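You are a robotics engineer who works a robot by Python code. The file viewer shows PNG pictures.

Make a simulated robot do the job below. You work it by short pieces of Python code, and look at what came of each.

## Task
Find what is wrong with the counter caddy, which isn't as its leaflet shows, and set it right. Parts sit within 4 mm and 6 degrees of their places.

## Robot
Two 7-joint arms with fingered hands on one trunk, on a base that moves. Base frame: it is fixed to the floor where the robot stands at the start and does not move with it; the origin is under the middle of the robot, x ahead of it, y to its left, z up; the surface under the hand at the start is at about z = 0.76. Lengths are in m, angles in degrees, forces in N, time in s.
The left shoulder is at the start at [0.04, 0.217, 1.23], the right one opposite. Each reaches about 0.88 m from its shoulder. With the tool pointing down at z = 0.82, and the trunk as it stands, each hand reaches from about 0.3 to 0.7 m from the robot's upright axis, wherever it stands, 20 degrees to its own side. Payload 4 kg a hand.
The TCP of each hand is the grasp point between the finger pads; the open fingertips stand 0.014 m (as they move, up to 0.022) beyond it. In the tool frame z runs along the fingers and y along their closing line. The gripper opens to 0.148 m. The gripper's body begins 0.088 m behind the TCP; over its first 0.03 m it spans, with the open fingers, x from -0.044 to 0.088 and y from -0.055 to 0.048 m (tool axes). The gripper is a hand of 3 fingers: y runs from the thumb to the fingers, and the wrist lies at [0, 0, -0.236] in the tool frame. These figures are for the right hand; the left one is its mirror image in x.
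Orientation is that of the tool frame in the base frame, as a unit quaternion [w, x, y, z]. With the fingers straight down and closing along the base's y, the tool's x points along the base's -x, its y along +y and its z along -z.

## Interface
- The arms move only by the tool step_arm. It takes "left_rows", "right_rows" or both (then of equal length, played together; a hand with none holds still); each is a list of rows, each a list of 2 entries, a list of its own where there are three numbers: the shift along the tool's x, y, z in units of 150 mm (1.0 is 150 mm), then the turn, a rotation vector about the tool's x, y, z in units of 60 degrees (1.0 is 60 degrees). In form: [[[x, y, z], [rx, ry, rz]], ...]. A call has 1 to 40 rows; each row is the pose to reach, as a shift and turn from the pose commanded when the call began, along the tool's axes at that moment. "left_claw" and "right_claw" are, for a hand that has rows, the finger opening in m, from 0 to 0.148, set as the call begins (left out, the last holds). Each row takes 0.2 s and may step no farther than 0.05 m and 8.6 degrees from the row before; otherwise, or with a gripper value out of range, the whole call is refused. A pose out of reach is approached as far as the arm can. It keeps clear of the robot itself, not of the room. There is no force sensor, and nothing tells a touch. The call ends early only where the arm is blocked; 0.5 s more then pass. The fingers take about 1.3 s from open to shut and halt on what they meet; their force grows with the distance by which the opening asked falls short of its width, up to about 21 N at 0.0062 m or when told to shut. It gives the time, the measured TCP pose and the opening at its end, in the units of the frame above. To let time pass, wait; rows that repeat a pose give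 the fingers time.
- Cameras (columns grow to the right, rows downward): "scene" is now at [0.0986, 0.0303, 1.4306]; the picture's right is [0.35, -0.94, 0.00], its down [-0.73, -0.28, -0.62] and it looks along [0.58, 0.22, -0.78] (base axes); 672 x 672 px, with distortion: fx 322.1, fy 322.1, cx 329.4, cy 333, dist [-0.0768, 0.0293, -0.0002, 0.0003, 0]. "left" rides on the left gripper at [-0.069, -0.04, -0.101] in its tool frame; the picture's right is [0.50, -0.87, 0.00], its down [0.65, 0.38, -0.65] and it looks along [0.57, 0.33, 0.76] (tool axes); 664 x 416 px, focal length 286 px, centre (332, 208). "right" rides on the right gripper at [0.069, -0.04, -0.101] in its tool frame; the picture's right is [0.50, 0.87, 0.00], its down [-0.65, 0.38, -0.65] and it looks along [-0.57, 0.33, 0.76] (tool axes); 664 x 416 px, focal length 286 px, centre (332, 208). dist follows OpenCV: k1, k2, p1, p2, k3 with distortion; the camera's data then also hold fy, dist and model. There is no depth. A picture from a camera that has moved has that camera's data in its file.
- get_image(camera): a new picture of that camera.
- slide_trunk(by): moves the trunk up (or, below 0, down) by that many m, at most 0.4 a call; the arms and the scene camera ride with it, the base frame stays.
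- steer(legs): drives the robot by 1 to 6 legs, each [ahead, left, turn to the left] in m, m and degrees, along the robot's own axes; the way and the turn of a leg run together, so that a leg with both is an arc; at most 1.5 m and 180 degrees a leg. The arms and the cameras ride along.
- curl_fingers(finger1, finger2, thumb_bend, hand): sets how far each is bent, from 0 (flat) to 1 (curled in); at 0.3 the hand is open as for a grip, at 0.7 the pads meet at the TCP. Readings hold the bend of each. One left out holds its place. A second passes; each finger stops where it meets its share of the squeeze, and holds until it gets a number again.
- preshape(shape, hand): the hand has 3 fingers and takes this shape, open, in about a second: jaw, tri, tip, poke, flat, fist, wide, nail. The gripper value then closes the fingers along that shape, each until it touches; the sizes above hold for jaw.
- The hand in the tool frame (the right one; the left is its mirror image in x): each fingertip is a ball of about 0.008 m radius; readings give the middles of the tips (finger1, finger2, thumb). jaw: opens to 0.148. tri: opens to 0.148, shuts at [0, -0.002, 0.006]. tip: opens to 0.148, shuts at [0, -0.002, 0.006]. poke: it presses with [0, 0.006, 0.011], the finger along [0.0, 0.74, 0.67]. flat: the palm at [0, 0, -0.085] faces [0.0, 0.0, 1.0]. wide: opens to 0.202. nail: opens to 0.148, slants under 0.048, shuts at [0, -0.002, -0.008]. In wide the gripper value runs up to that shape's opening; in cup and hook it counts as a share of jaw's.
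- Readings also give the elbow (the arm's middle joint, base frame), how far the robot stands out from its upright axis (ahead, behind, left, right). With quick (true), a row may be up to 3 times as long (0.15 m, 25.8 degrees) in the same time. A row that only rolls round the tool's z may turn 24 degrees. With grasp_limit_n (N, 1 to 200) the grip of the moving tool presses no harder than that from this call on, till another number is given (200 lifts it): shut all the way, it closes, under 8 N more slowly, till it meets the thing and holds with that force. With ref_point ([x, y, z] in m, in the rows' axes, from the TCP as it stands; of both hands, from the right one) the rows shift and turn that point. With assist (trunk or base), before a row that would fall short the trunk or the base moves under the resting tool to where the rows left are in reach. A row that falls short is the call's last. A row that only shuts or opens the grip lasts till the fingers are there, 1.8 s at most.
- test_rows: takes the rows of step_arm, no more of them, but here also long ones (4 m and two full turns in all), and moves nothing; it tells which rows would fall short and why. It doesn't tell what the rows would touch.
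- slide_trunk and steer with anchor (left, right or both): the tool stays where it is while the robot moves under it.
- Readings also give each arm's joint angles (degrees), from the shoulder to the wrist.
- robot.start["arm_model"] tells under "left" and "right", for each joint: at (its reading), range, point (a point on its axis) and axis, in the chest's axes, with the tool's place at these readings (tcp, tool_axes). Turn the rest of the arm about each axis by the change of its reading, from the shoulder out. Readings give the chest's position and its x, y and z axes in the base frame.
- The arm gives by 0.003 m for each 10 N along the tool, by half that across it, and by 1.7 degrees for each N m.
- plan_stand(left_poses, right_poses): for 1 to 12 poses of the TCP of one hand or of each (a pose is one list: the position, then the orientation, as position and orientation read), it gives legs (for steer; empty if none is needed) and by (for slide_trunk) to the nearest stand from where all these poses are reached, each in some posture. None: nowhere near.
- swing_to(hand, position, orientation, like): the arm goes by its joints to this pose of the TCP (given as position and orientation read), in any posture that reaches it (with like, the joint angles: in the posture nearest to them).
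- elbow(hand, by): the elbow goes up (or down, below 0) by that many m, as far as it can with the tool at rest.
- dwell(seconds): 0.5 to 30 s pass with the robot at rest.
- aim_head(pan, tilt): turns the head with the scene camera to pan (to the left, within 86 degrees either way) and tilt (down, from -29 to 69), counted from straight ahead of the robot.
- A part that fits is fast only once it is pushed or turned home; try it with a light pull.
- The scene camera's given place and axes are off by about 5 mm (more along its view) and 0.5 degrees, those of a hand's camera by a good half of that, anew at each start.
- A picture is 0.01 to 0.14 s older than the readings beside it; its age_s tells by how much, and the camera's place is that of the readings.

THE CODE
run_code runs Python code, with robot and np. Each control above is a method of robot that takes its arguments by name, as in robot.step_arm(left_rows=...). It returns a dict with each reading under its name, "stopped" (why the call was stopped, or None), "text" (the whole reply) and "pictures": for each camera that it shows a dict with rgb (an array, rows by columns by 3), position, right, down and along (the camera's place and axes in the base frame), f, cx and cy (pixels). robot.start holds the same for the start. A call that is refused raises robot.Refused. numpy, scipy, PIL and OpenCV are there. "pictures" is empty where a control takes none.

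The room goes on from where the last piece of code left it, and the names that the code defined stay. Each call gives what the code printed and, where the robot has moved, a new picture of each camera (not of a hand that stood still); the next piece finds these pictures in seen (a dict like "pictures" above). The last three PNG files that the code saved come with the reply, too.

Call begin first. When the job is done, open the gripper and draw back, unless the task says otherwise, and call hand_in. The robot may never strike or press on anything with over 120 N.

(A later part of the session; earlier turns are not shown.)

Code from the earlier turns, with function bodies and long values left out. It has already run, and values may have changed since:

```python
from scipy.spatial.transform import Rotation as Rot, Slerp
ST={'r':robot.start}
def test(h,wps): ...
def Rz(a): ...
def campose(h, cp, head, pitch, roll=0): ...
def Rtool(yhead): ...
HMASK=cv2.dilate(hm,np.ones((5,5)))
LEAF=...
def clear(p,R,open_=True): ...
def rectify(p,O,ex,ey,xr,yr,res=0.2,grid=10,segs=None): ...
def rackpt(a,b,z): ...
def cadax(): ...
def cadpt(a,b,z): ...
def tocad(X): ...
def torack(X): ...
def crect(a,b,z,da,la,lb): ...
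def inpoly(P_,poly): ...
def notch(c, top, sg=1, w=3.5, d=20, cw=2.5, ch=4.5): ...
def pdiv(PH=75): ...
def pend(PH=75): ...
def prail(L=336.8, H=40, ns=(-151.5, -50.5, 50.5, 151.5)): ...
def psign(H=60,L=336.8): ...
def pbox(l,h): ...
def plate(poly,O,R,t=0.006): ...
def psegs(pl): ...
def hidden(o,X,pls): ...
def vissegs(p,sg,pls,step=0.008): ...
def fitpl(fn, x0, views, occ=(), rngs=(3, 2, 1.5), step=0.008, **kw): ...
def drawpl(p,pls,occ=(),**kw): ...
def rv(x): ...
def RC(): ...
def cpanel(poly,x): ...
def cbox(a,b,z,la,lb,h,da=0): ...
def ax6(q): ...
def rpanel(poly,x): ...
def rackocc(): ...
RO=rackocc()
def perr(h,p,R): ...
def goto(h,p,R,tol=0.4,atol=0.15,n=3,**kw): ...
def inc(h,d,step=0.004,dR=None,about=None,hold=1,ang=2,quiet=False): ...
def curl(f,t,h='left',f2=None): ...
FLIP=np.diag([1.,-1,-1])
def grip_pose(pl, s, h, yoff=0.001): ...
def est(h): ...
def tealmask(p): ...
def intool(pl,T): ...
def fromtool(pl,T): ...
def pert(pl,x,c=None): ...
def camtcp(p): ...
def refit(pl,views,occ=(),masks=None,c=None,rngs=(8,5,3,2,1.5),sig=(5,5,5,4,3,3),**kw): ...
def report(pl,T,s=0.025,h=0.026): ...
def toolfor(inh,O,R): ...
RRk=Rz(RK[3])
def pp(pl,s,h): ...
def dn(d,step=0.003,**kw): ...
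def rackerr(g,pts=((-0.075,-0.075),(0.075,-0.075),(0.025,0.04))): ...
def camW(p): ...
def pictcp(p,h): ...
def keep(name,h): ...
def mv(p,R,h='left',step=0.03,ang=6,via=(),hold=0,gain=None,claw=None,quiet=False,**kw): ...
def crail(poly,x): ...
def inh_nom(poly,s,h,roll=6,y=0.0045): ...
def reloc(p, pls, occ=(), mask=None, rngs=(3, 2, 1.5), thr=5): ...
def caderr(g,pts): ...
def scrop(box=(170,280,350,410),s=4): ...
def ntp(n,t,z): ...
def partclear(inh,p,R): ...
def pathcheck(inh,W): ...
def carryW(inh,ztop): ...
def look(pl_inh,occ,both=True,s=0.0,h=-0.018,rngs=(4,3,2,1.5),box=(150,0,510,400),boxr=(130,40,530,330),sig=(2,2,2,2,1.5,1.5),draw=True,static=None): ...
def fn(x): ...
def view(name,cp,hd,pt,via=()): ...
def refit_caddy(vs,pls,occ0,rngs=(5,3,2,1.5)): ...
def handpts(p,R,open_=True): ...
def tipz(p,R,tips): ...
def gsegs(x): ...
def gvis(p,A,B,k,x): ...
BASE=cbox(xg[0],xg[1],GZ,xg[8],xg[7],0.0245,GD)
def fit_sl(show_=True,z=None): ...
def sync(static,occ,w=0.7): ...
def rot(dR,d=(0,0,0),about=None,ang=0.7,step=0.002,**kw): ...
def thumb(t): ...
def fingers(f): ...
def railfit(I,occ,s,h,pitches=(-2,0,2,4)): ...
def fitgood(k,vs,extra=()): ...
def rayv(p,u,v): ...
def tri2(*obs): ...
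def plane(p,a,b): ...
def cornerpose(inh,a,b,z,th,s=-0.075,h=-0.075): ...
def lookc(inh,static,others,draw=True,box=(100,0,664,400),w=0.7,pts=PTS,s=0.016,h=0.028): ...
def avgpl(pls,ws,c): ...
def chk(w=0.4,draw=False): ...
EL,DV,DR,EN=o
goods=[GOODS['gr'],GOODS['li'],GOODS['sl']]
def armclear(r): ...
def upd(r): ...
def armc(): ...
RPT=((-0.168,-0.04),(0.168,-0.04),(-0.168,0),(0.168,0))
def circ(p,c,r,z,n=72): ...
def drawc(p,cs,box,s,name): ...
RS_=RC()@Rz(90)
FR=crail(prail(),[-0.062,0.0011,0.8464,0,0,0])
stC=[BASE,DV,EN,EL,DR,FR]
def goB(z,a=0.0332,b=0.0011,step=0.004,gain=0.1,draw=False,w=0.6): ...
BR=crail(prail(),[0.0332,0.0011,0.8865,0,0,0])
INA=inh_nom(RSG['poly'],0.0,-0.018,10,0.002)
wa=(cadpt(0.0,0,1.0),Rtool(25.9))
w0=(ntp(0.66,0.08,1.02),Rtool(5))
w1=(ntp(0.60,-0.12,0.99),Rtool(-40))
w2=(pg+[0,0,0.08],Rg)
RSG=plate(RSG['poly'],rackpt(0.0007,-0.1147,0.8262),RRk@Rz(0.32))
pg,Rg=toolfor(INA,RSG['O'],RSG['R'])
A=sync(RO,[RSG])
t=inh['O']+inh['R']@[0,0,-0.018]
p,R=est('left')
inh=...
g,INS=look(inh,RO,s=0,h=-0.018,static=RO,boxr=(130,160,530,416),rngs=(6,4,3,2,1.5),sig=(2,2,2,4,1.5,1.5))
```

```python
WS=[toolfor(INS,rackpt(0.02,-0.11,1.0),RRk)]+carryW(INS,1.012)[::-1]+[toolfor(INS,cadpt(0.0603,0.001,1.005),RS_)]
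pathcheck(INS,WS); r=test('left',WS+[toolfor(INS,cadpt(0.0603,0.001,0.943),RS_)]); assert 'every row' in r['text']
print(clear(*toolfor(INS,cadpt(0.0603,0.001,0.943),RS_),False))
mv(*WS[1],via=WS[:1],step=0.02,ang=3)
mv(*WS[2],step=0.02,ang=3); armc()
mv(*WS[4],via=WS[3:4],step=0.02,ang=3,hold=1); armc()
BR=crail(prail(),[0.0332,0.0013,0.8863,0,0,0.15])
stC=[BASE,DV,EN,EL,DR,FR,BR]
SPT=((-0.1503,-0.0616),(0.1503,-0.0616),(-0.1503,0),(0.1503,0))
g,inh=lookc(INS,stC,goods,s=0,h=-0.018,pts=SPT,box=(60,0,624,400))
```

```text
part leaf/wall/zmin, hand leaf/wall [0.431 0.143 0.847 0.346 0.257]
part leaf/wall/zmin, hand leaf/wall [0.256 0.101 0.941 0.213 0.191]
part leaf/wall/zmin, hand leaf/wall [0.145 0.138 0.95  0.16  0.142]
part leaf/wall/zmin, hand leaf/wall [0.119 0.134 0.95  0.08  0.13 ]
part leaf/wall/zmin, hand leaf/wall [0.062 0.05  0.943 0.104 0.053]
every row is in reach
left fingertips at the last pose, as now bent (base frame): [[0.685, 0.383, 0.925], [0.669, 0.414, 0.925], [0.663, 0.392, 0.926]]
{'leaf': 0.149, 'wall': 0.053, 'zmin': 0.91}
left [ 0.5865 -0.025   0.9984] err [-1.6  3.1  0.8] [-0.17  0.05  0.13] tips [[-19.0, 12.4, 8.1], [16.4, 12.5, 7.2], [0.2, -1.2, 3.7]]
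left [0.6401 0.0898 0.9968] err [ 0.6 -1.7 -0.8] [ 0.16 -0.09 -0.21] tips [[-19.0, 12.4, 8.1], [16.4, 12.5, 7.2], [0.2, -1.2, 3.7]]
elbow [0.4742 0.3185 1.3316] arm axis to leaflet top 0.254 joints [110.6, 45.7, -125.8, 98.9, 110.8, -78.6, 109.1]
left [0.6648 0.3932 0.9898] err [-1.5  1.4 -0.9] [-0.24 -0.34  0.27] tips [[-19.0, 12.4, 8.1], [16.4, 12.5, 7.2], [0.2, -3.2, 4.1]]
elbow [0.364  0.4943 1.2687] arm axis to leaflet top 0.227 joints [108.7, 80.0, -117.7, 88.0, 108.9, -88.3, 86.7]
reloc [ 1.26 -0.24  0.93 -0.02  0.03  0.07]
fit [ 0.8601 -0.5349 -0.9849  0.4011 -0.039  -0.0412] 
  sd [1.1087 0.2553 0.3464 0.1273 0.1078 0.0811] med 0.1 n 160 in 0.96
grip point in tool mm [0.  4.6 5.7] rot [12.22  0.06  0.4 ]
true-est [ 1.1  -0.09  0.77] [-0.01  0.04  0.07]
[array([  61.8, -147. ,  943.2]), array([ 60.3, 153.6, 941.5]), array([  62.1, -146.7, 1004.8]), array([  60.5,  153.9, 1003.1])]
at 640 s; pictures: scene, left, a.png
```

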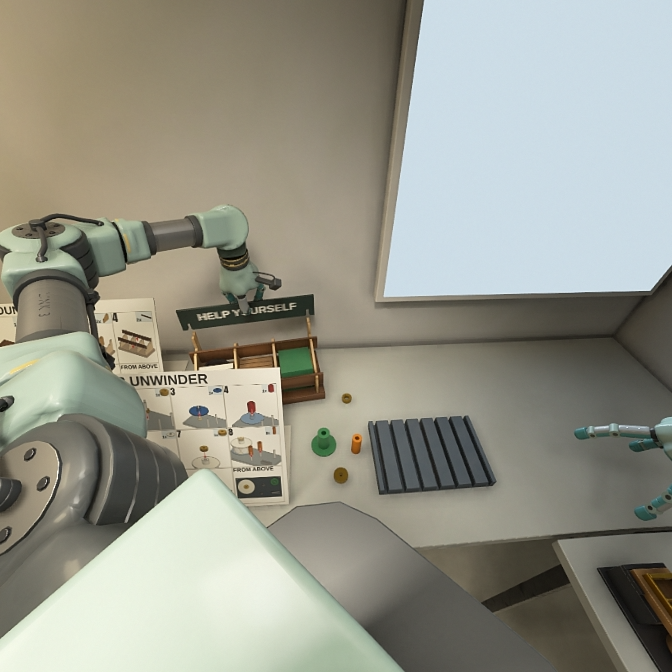

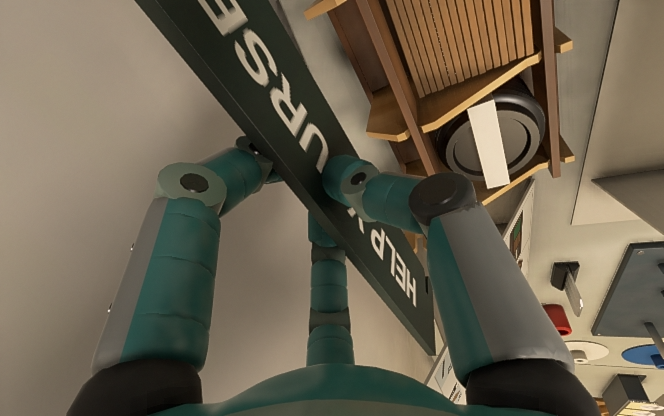

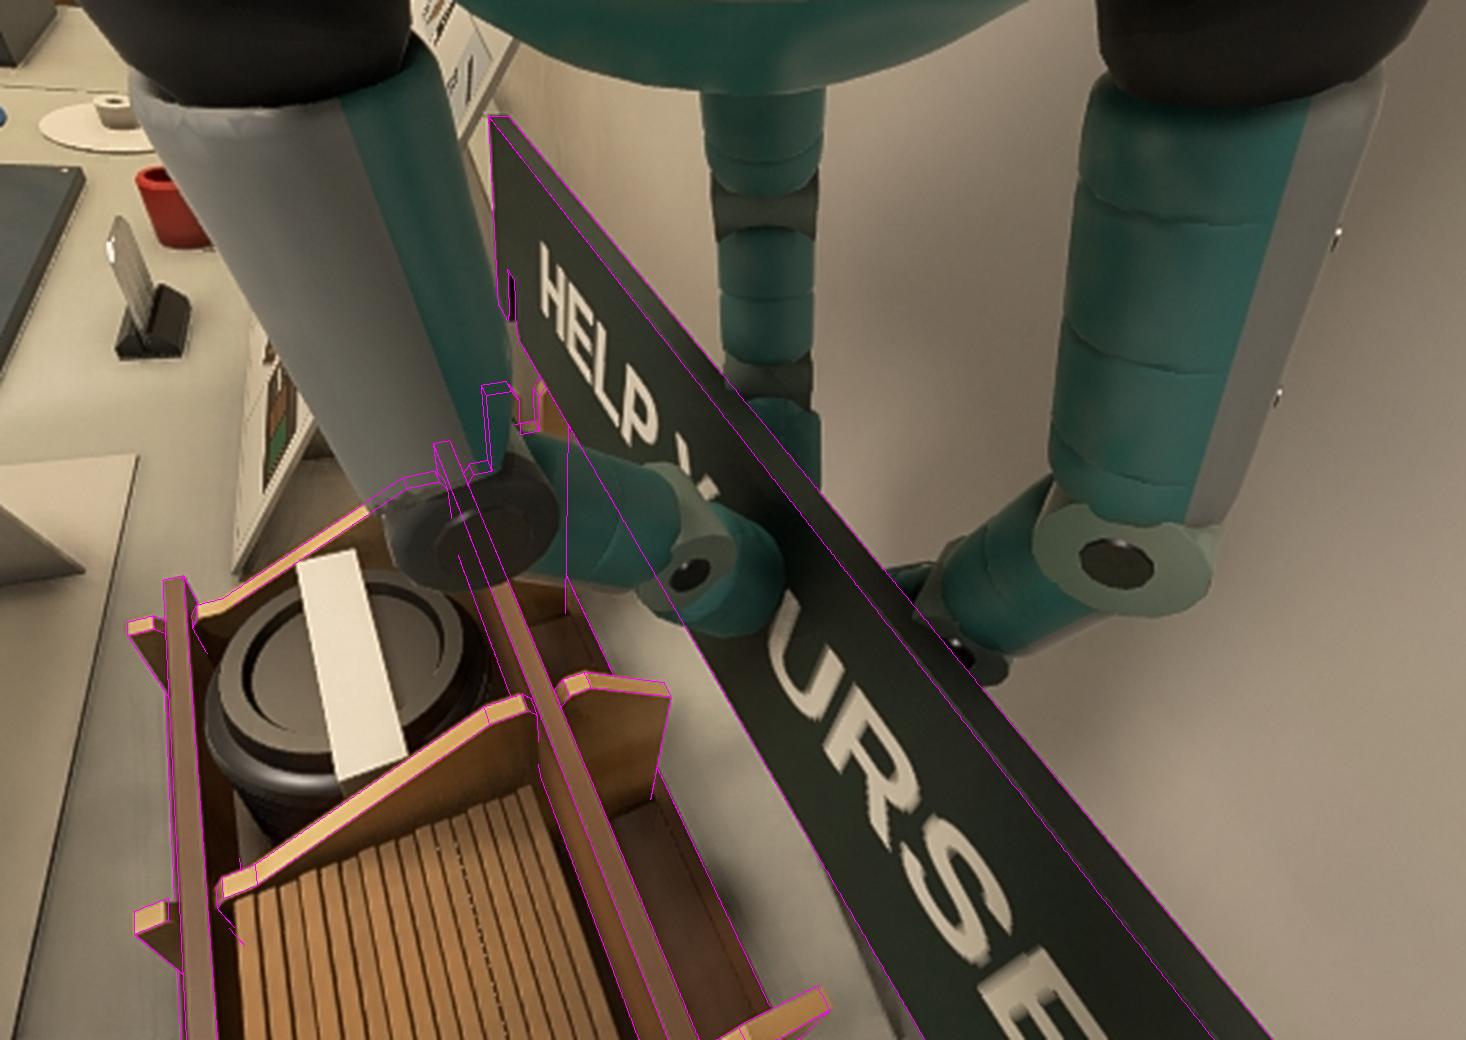

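```python
INS2=plate(inh['poly'],inh['O']+np.array([-0.00055,0,0]),inh['R'])
def goS(z,a=0.0603,b=0.0010,step=0.004,gain=0.1,draw=False,w=0.6):
    mv(*toolfor(INS2,cadpt(a,b,z),RS_),step=step,ang=1,hold=1,gain=gain)
    g,i=lookc(INS2,stC,goods,s=0,h=-0.018,pts=SPT,draw=draw,w=w,box=(60,0,624,400)); caderr(fromtool(INS2,ST['A']['tcp']),SPT); return g,i
g,inh=goS(0.992,gain=0.2)
g,inh=goS(0.987,step=0.002,gain=0.0)
g2=fromtool(INS2,ST['A']['tcp']); e=[tocad(pp(g,s,-0.0616)) for s in (-0.15,0.15)]
assert max(abs(x[0]-0.0603) for x in e)<0.002 and abs(tocad(g2['O'])[1]-0.001)<0.0015
g,inh=goS(0.966,step=0.003,gain=0.0,draw=True)
```

```text
left [0.6651 0.3908 0.9803] err [-0.8 -0.5  1.7] [0.23 0.32 0.13] tips [[-19.0, 12.4, 8.1], [16.4, 12.5, 7.2], [0.2, -3.2, 4.1]]
reloc [ 0.65 -0.38 -0.64 -0.07  0.    0.13]
fit [ 0.6622 -0.0738 -0.093   0.0342 -0.0096  0.0117] 
  sd [1.1218 0.2591 0.3427 0.1277 0.1089 0.0834] med 0.09 n 162 in 0.93
grip point in tool mm [0.1 4.7 5.8] rot [12.26  0.07  0.39]
true-est [ 0.41 -0.08  1.46] [0.19 0.17 0.22]
[array([  61.1, -148.4,  931.3]), array([ 59.7, 152.1, 932.9]), array([  61.4, -148.8,  992.9]), array([ 59.9, 151.8, 994.5])]
[array([  61. , -149.1,  931.4]), array([ 59.6, 151.5, 932.9]), array([  61.3, -149.4,  993. ]), array([ 59.9, 151.2, 994.5])]
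left [0.6646 0.3897 0.9729] err [-1.3 -1.6 -0.7] [-0.04  0.31 -0.21] tips [[-17.1, 13.1, 8.3], [16.4, 12.5, 7.2], [0.2, -3.2, 4.1]]
reloc [1.57 1.06 0.21 0.02 0.01 0.03]
fit [ 0.6446 -0.0542 -0.0738  0.0337 -0.0196  0.014 ] 
  sd [1.1217 0.259  0.3438 0.1277 0.108  0.082 ] med 0.09 n 160 in 0.96
grip point in tool mm [0.1 4.6 5.8] rot [12.26  0.08  0.39]
true-est [ 0.18 -0.66  0.27] [ 0.12  0.3  -0.18]
[array([  59.8, -149.2,  925.2]), array([ 60.7, 151.4, 925.9]), array([  60.2, -149.4,  986.8]), array([ 61.1, 151.2, 987.5])]
[array([  59.8, -149.9,  925.3]), array([ 60.7, 150.7, 926. ]), array([  60.1, -150. ,  986.9]), array([ 61. , 150.6, 987.6])]
left [0.6645 0.391  0.9525] err [-1.5 -0.3 -0.1] [ 0.21 -0.03 -0.3 ] tips [[-17.1, 13.1, 8.3], [16.4, 12.5, 7.2], [0.2, -3.2, 4.1]]
reloc [ 1.39 -0.19  0.35 -0.03  0.01  0.14]
fit [ 0.8965 -0.1349 -0.1972  0.0826 -0.0963  0.0169] 
  sd [1.1541 0.2639 0.3487 0.1309 0.1049 0.0797] med 0.08 n 156 in 0.97
grip point in tool mm [0.4 4.7 6. ] rot [12.31  0.16  0.4 ]
true-est [-0.08  0.09  0.35] [ 0.15 -0.09 -0.16]
[array([  60. , -148.1,  903.9]), array([ 60.8, 152.5, 905.2]), array([  60. , -148.4,  965.5]), array([ 60.7, 152.2, 966.8])]
[array([  59.9, -149.1,  904.4]), array([ 60.7, 151.5, 905.1]), array([  59.8, -149.3,  966. ]), array([ 60.6, 151.3, 966.7])]
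at 645 s; pictures: scene, left, a.png
```

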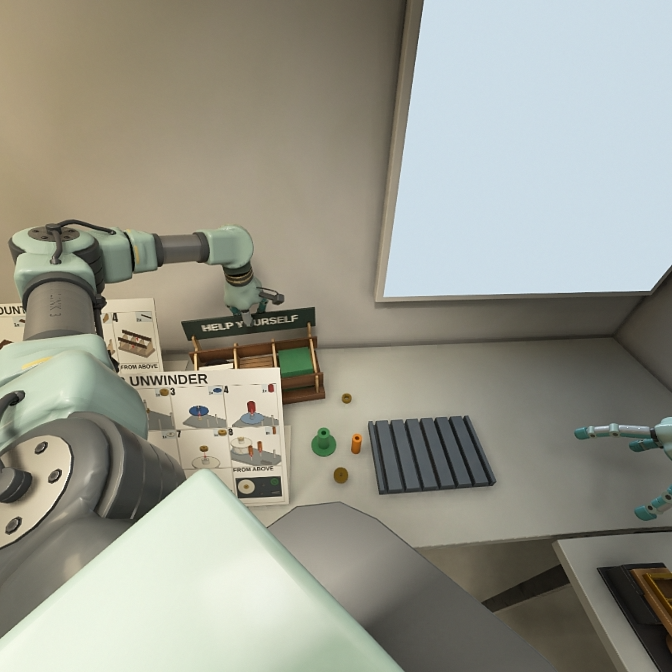

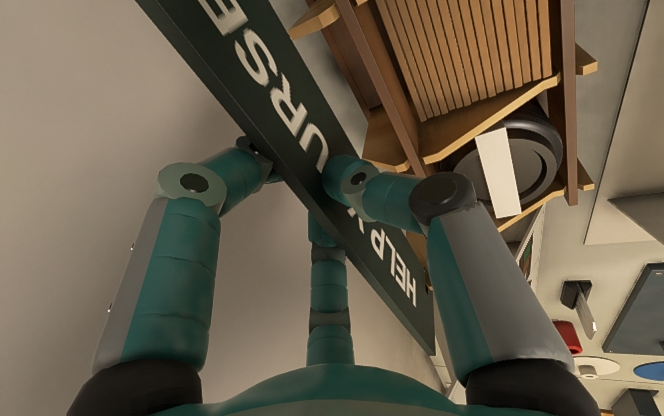

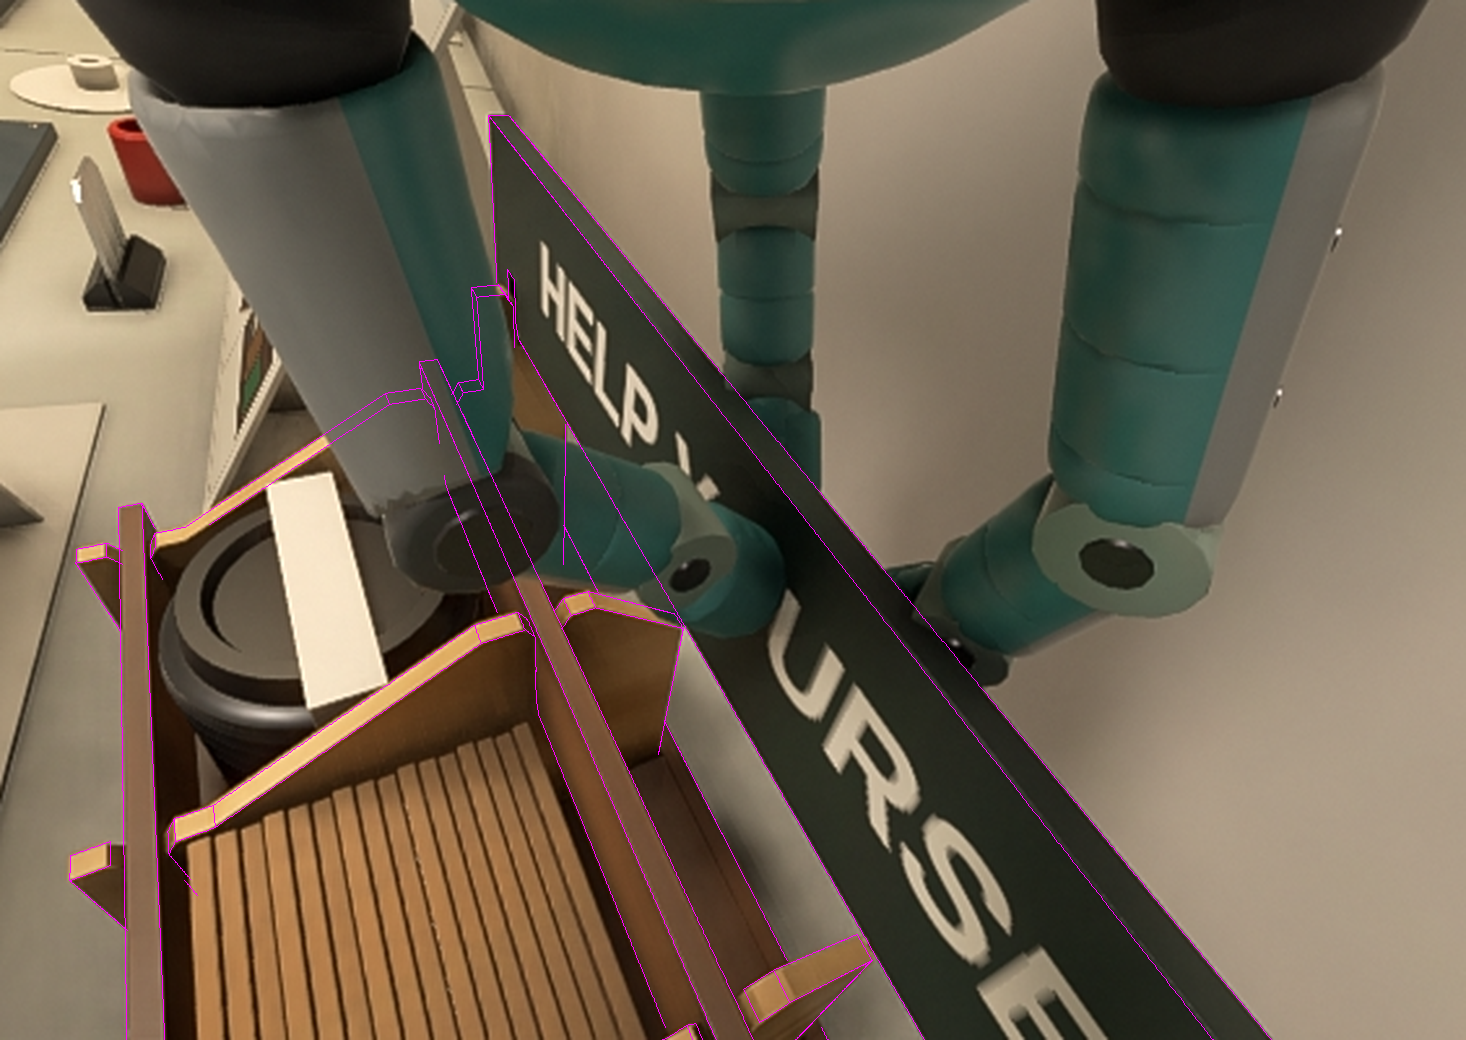

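```python
g,inh=goS(0.957,step=0.0015,gain=0.0,w=0.4)
t=inh['O']+inh['R']@[0,0,-0.018]; pt=np.degrees(Rot.from_matrix(inh['R']@FLIP).as_rotvec())
if t[2]>0.0045 and abs(pt[1])<0.6:
    g,inh=goS(0.947,step=0.002,gain=0.0,draw=True,w=0.4)
else:
    drawpl(ST['A'],[g]+stC,[g]+stC+goods,box=(60,0,624,400),s=2.6,name='a.png')
```

```text
left [0.6649 0.3911 0.9429] err [-1.  -0.2 -0.8] [ 0.19 -0.18 -0.4 ] tips [[-17.1, 13.1, 8.3], [16.4, 12.5, 7.2], [0.2, -3.2, 4.1]]
reloc [ 1.11  0.24  0.82 -0.01  0.02  0.17]
fit [ 1.4026 -0.301  -0.4949 -1.0154  0.6807  0.2098] 
  sd [1.2678 0.2811 0.3823 0.1389 0.1111 0.0838] med 0.08 n 150 in 0.95
grip point in tool mm [0.8 4.9 6.2] rot [11.21 -0.6   0.12]
true-est [0.04 0.27 0.38] [ 0.09 -0.22 -0.23]
[array([  61.6, -148.1,  897. ]), array([ 61.8, 152.5, 893.9]), array([  60.3, -147.5,  958.6]), array([ 60.4, 153.1, 955.5])]
[array([  59.9, -149. ,  895.6]), array([ 61.1, 151.6, 896. ]), array([  59.7, -149.1,  957.2]), array([ 60.9, 151.5, 957.6])]
left [0.664  0.391  0.9333] err [-1.9 -0.3 -0.3] [ 0.2  -0.19  0.25] tips [[-17.1, 13.1, 8.3], [16.4, 12.5, 7.2], [-0.2, -1.4, 3.9]]
reloc [ 1.93 -0.39 -0.09 -0.06  0.    0.1 ]
fit [ 1.1126 -0.2826 -0.3462 -1.0065 -0.314  -0.2717] 
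  sd [1.3095 0.2927 0.3831 0.1399 0.1161 0.0856] med 0.08 n 144 in 0.97
grip point in tool mm [0.6 4.9 6. ] rot [11.22  0.34  0.71]
true-est [ 0.23  0.24 -0.26] [ 0.05 -0.23  0.35]
[array([  62.1, -147.6,  884. ]), array([ 61.6, 153. , 885.9]), array([  60.7, -148. ,  945.6]), array([ 60.3, 152.6, 947.5])]
[array([  61.7, -149. ,  885. ]), array([ 59.8, 151.6, 885.3]), array([  61.4, -149. ,  946.6]), array([ 59.6, 151.6, 946.9])]
at 648 s; pictures: scene, left, a.png
```

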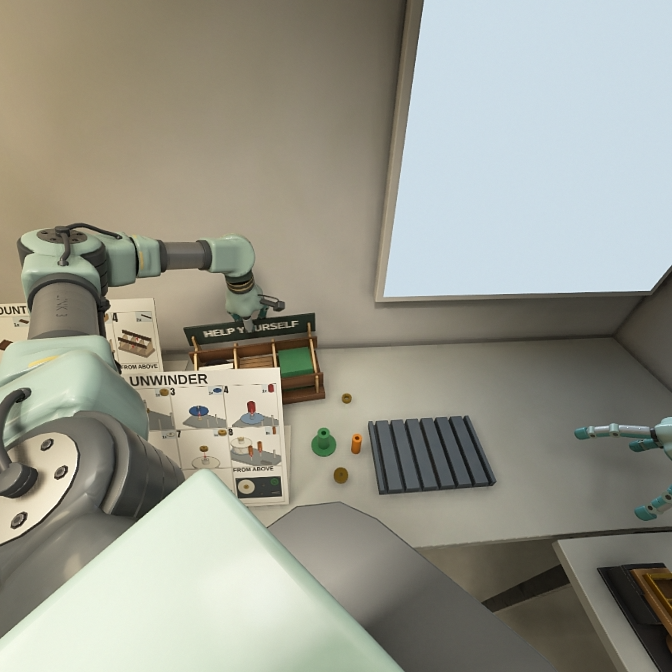

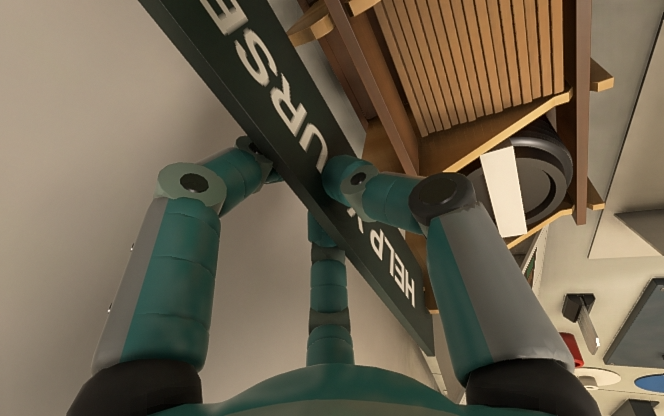

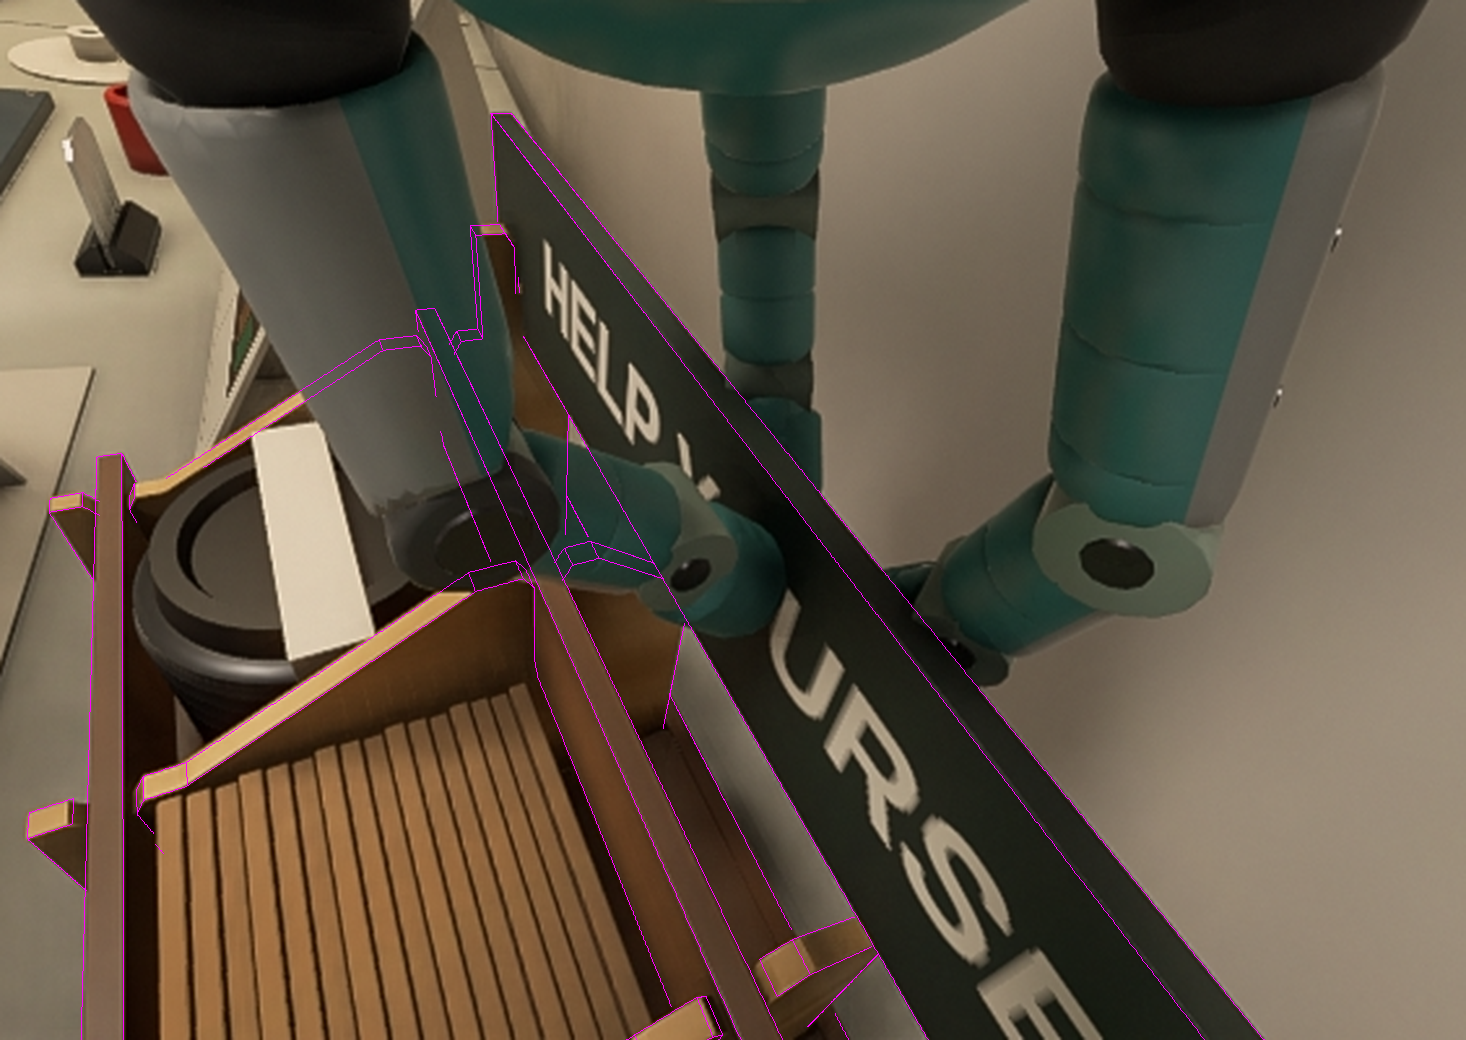

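```python
g,inh=goS(0.9428,a=0.0605,step=0.0012,gain=0.0,w=0.2)
curl(0.575,0.665)
dn([0,0,0.035],step=0.005,gain=0.3)
SG=crail(RSG['poly'],[0.0605,0.0010,0.9432,0,0,0])
A=sync(stC,goods+[SG])
g=refit(SG,[A],stC+goods,[tealmask(A)],rngs=(3,2,1.5),sig=(1,1,3,1,1,1)); caderr(g,SPT)
drawpl(A,[SG]+stC,[SG]+stC+goods,box=(60,0,624,400),s=2.6,name='a.png')
```

```text
left [0.6648 0.3909 0.9294] err [-1.4 -0.5  0. ] [ 0.17 -0.17  0.27] tips [[-17.1, 13.1, 8.3], [16.4, 12.5, 7.2], [-0.2, -1.4, 3.9]]
reloc [ 1.07  0.56  0.46 -0.03  0.02  0.04]
fit [ 1.2435 -0.3426 -0.3321 -0.5931 -0.1376 -0.1586] 
  sd [1.3127 0.2903 0.3817 0.1415 0.1112 0.083 ] med 0.08 n 144 in 0.96
grip point in tool mm [0.7 4.9 6.1] rot [11.63  0.18  0.58]
true-est [-0.03  0.73  0.15] [ 0.06 -0.19  0.31]
[array([  61.9, -147.1,  880.6]), array([ 61.1, 153.5, 881.6]), array([  61. , -147.4,  942.2]), array([ 60.2, 153.2, 943.2])]
[array([  61.5, -148.5,  881.2]), array([ 59.8, 152.1, 881.5]), array([  61.2, -148.6,  942.8]), array([ 59.6, 152. , 943.1])]
curl [0.57, 0.57, 0.66] [[-27.7, 15.7, 6.8], [27.7, 17.5, 6.0], [-0.4, -14.9, 6.0]] 0.0262 [0.6643 0.3901 0.9298]
left [0.665  0.3899 0.9625] err [-1.  -1.7 -1.9] [-0.23 -0.1  -0.27] tips [[-28.6, 16.4, 6.3], [27.3, 16.2, 6.2], [-0.1, -16.2, 6.3]]
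reloc [ 1.01  0.01  0.72 -0.01  0.02  0.09]
true-est [ 0.17 -0.26 -0.3 ] [-0.14  0.03 -0.06]
fit [ 0.107  -0.6852  0.0507 -0.2689 -0.0636 -0.0602] 
  sd [0.9412 0.3495 0.6008 0.1439 0.2194 0.1241] med 0.07 n 123 in 0.98
[array([  61.3, -149.1,  881.5]), array([ 61.6, 151.5, 881.8]), array([  61. , -149.2,  943.1]), array([ 61.3, 151.4, 943.4])]
at 653 s; pictures: scene, left, a.png
```

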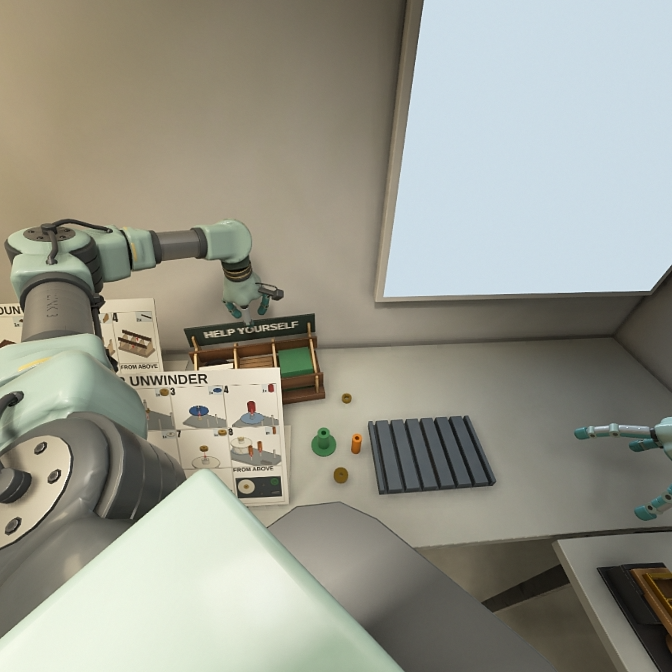

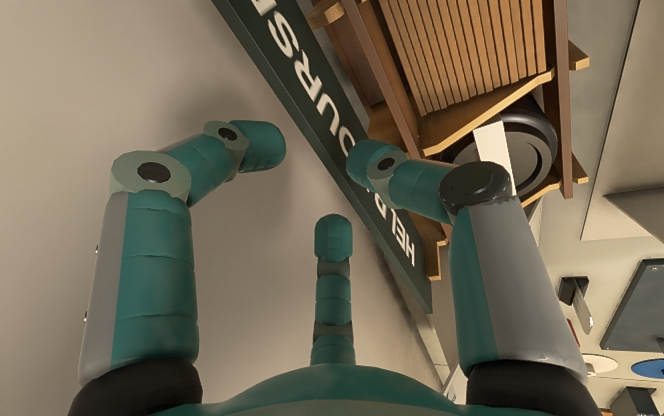

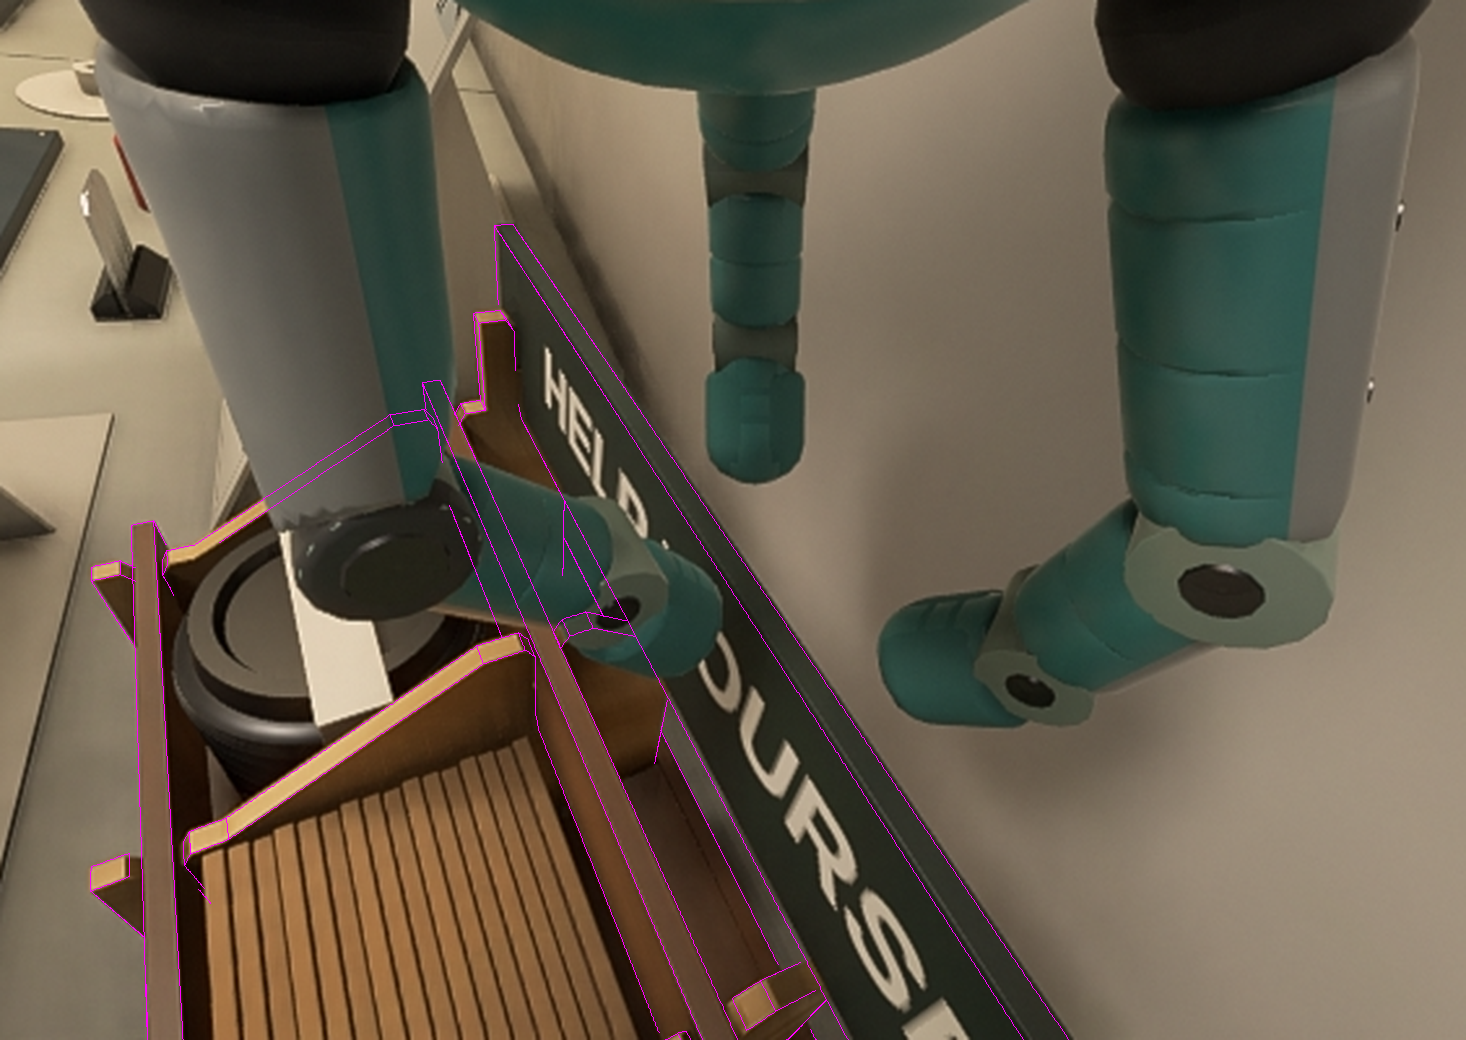

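```python
dn([0,0,0.04],step=0.01)
mv(cadpt(-0.01,0,1.04),Rtool(10),step=0.02,ang=4)
mv(*est('left'),claw=0.148,hold=3,quiet=True)
cands=[([0.53,0.30,1.12],30,56),([0.68,0.17,1.10],105,55),([0.50,0.44,1.12],15,54)]
for c in cands: print(clear(*campose('left',*c)))
assert min(clear(*campose('left',*c))['zmin'] for c in cands)>0.965
V1=view('c1',*cands[0]); armc(); V2=view('c2',*cands[1]); armc(); V3=view('c3',*cands[2]); armc()
parts=[EL,DV,DR,EN,FR,BR,SG]
Vr=[reloc(v,[BASE,DV,EN],goods+[EL,DR,FR,BR,SG],HMASK) for v in (V1,V2,V3)]
o=refit_caddy(Vr,parts,[BASE]+goods,rngs=(4,3,2,1.5))
for q in o[4:]: caderr(q,((-0.15,0),(0.15,0)))
gs=fitgood('sl',Vr,[EL,DR,FR,BR,SG]); gg=fitgood('gr',Vr,[EL,DR,FR,BR,SG])
for i,v in enumerate(Vr):
    drawpl(v,[BASE]+o,[BASE]+o+goods,box=(80,0,584,330),s=2.6,name='abc'[i]+'.png')
```

```text
left [0.6659 0.3903 1.0045] err [-0.1 -0.6  0.9] [-0.03 -0.04 -0.11] tips [[-28.6, 16.4, 6.3], [27.3, 16.2, 6.2], [-0.1, -16.2, 6.3]]
left [0.6087 0.3619 1.0384] err [ 0.2  0.2 -1.6] [ 0.15  0.02 -0.02] tips [[-28.6, 16.4, 6.3], [27.3, 16.2, 6.2], [-0.1, -16.2, 6.3]]
{'leaf': 0.077, 'wall': 0.09, 'zmin': 0.986}
{'leaf': 0.129, 'wall': 0.063, 'zmin': 0.968}
{'leaf': 0.098, 'wall': 0.067, 'zmin': 0.991}
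elbow [0.3709 0.492  1.2642] arm axis to leaflet top 0.232 joints [104.7, 79.8, -108.0, 92.5, 133.2, -108.1, 41.7]
elbow [0.4259 0.4248 1.2861] arm axis to leaflet top 0.246 joints [104.0, 65.4, -115.4, 85.2, 125.3, -86.1, 112.0]
elbow [0.3103 0.5286 1.2518] arm axis to leaflet top 0.221 joints [102.3, 90.8, -102.7, 85.9, 129.9, -113.8, 12.8]
reloc [-0.12 -0.62  0.93 -0.03  0.03  0.01]
reloc [ 0.57 -0.87  0.56 -0.05  0.02 -0.01]
reloc [ 0.5  -0.13  0.59 -0.01  0.01  0.01]
O [  0.4 151.7 845.9] up [0.32 0.04] dir 0.1
O [  0.1  51.  846.1] up [0.18 0.03] dir -0.09
O [  0.1 -49.1 846.2] up [ 0.26 -0.07] dir -0.16
O [  -0.4 -149.4  846.6] up [0.33 0.12] dir -0.12
O [-62.2   1.5 846.5] up [-0.31  0.11] dir 89.91
O [ 33.3   1.1 886. ] up [-0.37  0.11] dir 89.94
O [ 61.4   1.3 943.3] up [-0.29 -0.02] dir 89.96
[array([ -62.5, -148.5,  846.8]), array([-62. , 151.5, 846.2])]
[array([  33.1, -148.9,  886.3]), array([ 33.5, 151.1, 885.7])]
[array([  61.3, -148.7,  943.3]), array([ 61.6, 151.3, 943.4])]
sl [-13.9   2.4 846.2] was [-14.3   2.4 846.4] yaw -0.71 -0.68
gr [ -14.8 -100.8  860.2] was [ -15.  -100.7  860.2] yaw 1.03 1.11
at 667 s; pictures: scene, left, a.png, b.png, c.png
```

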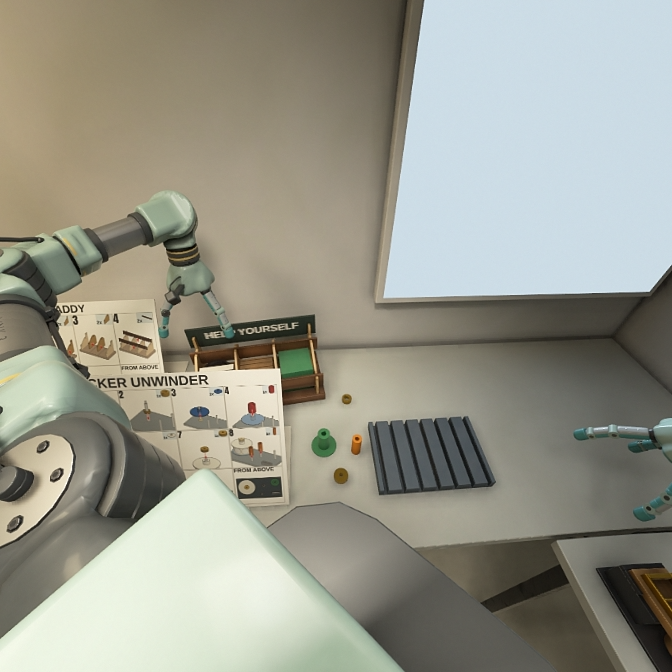

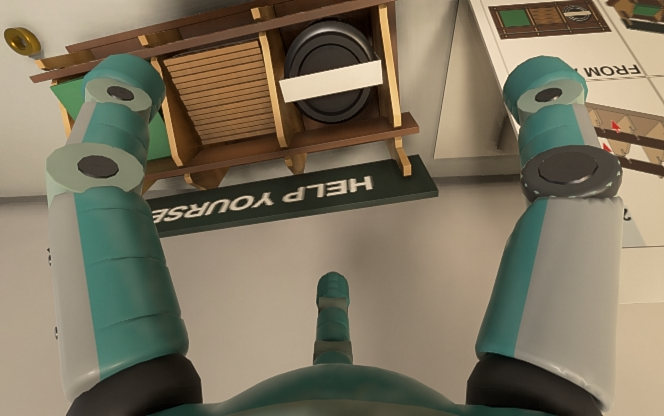

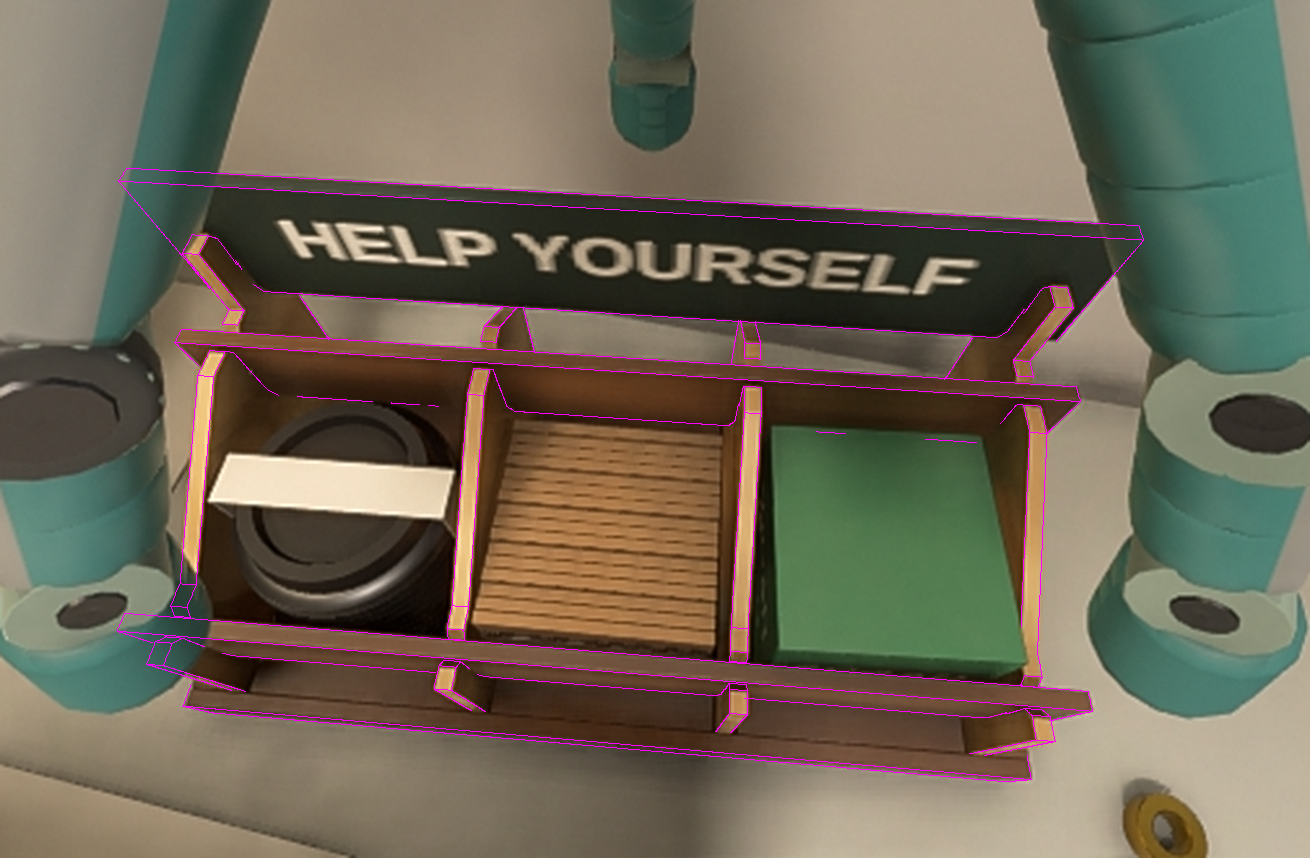

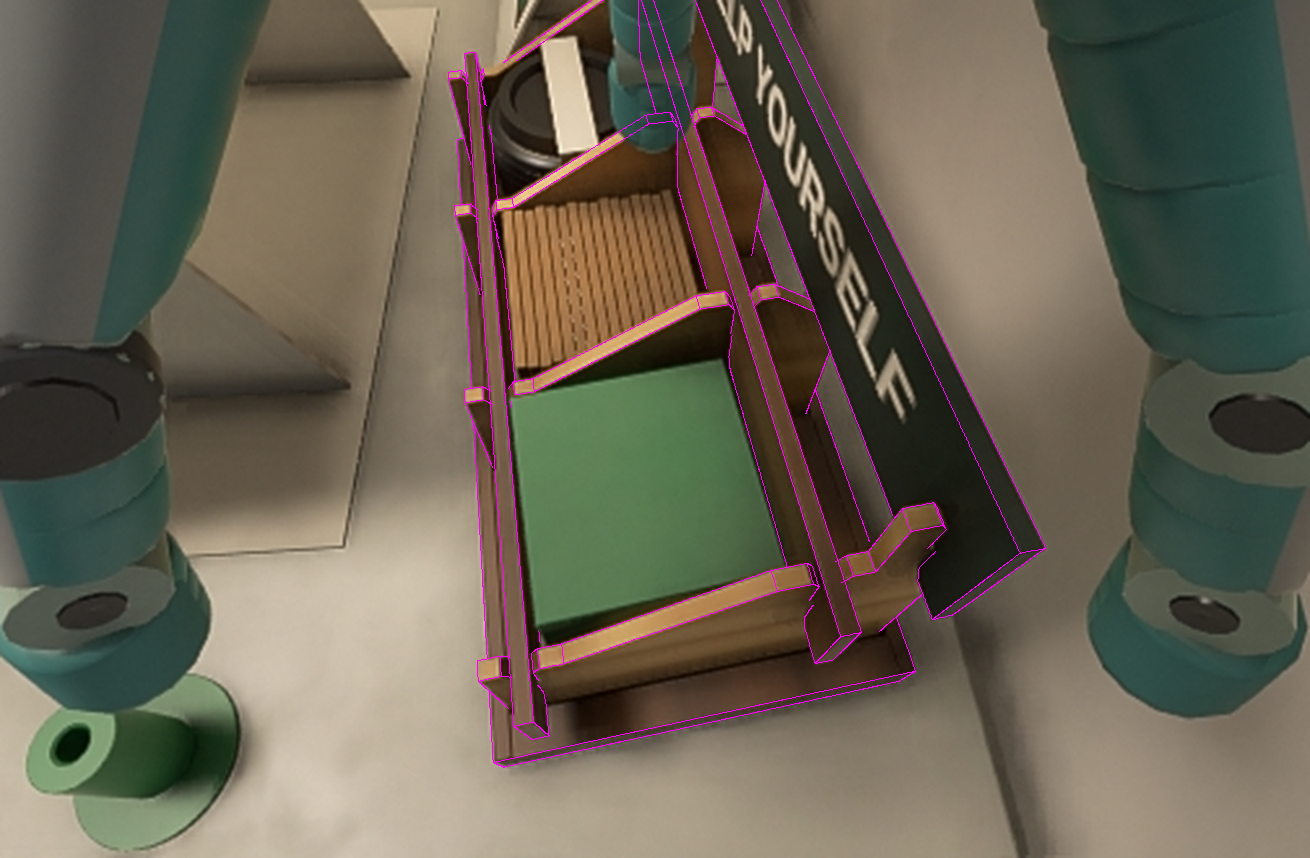

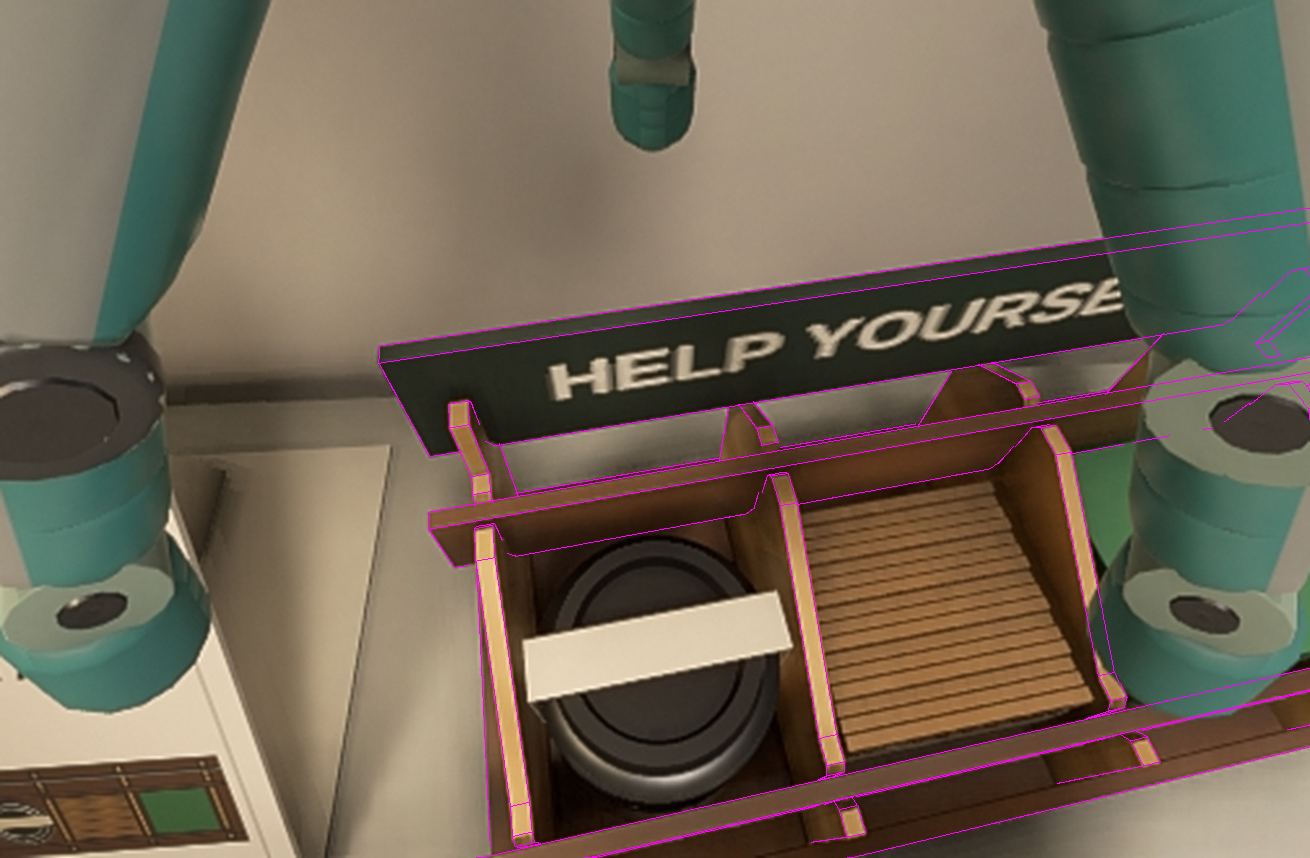

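```python
c=([0.44,0.56,1.14],50,62)
pL,RL=campose('left',*c); print(pL,clear(pL,RL)); pathcheck(None,[(pL,RL)]); test('left',[(pL,RL)]);
```

```text
[0.4758 0.6025 1.0239] {'leaf': 0.018, 'wall': 0.102, 'zmin': 0.991}
part leaf/wall/zmin, hand leaf/wall [9.    9.    9.    0.042 0.087]
every row is in reach
left fingertips at the last pose, as now bent (base frame): [[0.502, 0.528, 1.028], [0.525, 0.665, 1.001], [0.394, 0.619, 1.028]]
at 667 s; pictures: scene
```

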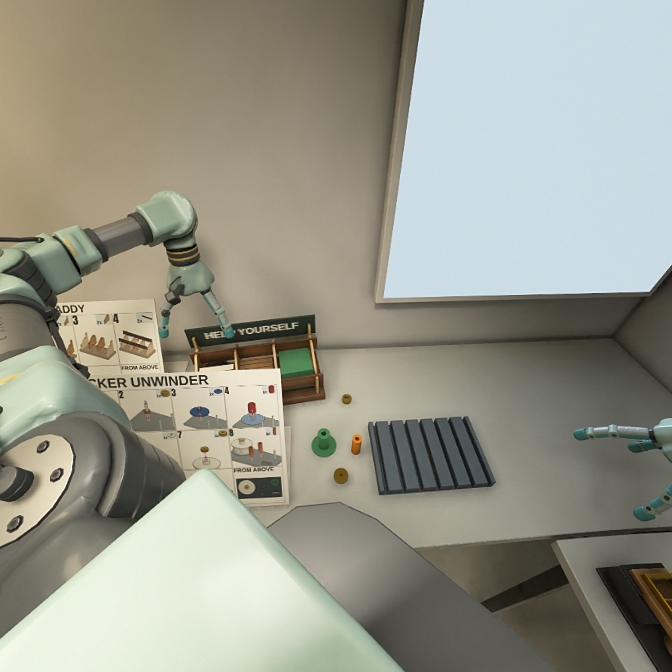

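```python
c=([0.43,0.58,1.19],45,64)
pL,RL=campose('left',*c); print(pL,clear(pL,RL)); 
p,R=est('left'); wv=(p+[0,0,0.045],R); pathcheck(None,[wv,(pL,RL)]); r=test('left',[wv,(pL,RL)]); assert 'every row' in r['text'] and clear(pL,RL)['leaf']>0.035
VL=view('leaf_end',*c,via=[wv]); armc()
top=cadpt(0.0884,0.2217,1.0274); low=cadpt(-0.0276,0.2417,0.80)
ey=(top-low)/np.linalg.norm(top-low); ex=np.array(LEAF[1][1])-np.array(LEAF[1][0]); ex-=ey*(ex@ey); ex/=np.linalg.norm(ex)
rectify(VL,top,ex,ey,(-330,10),(-305,-130),res=0.25,grid=0).save('a.png')
```

```text
[0.4665 0.6163 1.0721] {'leaf': 0.042, 'wall': 0.097, 'zmin': 1.036}
part leaf/wall/zmin, hand leaf/wall [9.    9.    9.    0.112 0.085]
part leaf/wall/zmin, hand leaf/wall [9.    9.    9.    0.071 0.086]
every row is in reach
left fingertips at the last pose, as now bent (base frame): [[0.486, 0.539, 1.077], [0.52, 0.674, 1.047], [0.386, 0.64, 1.078]]
elbow [0.2459 0.5551 1.2484] arm axis to leaflet top 0.236 joints [99.5, 101.8, -84.5, 62.4, 153.2, -152.8, 36.0]
at 669 s; pictures: scene, left, a.png
```

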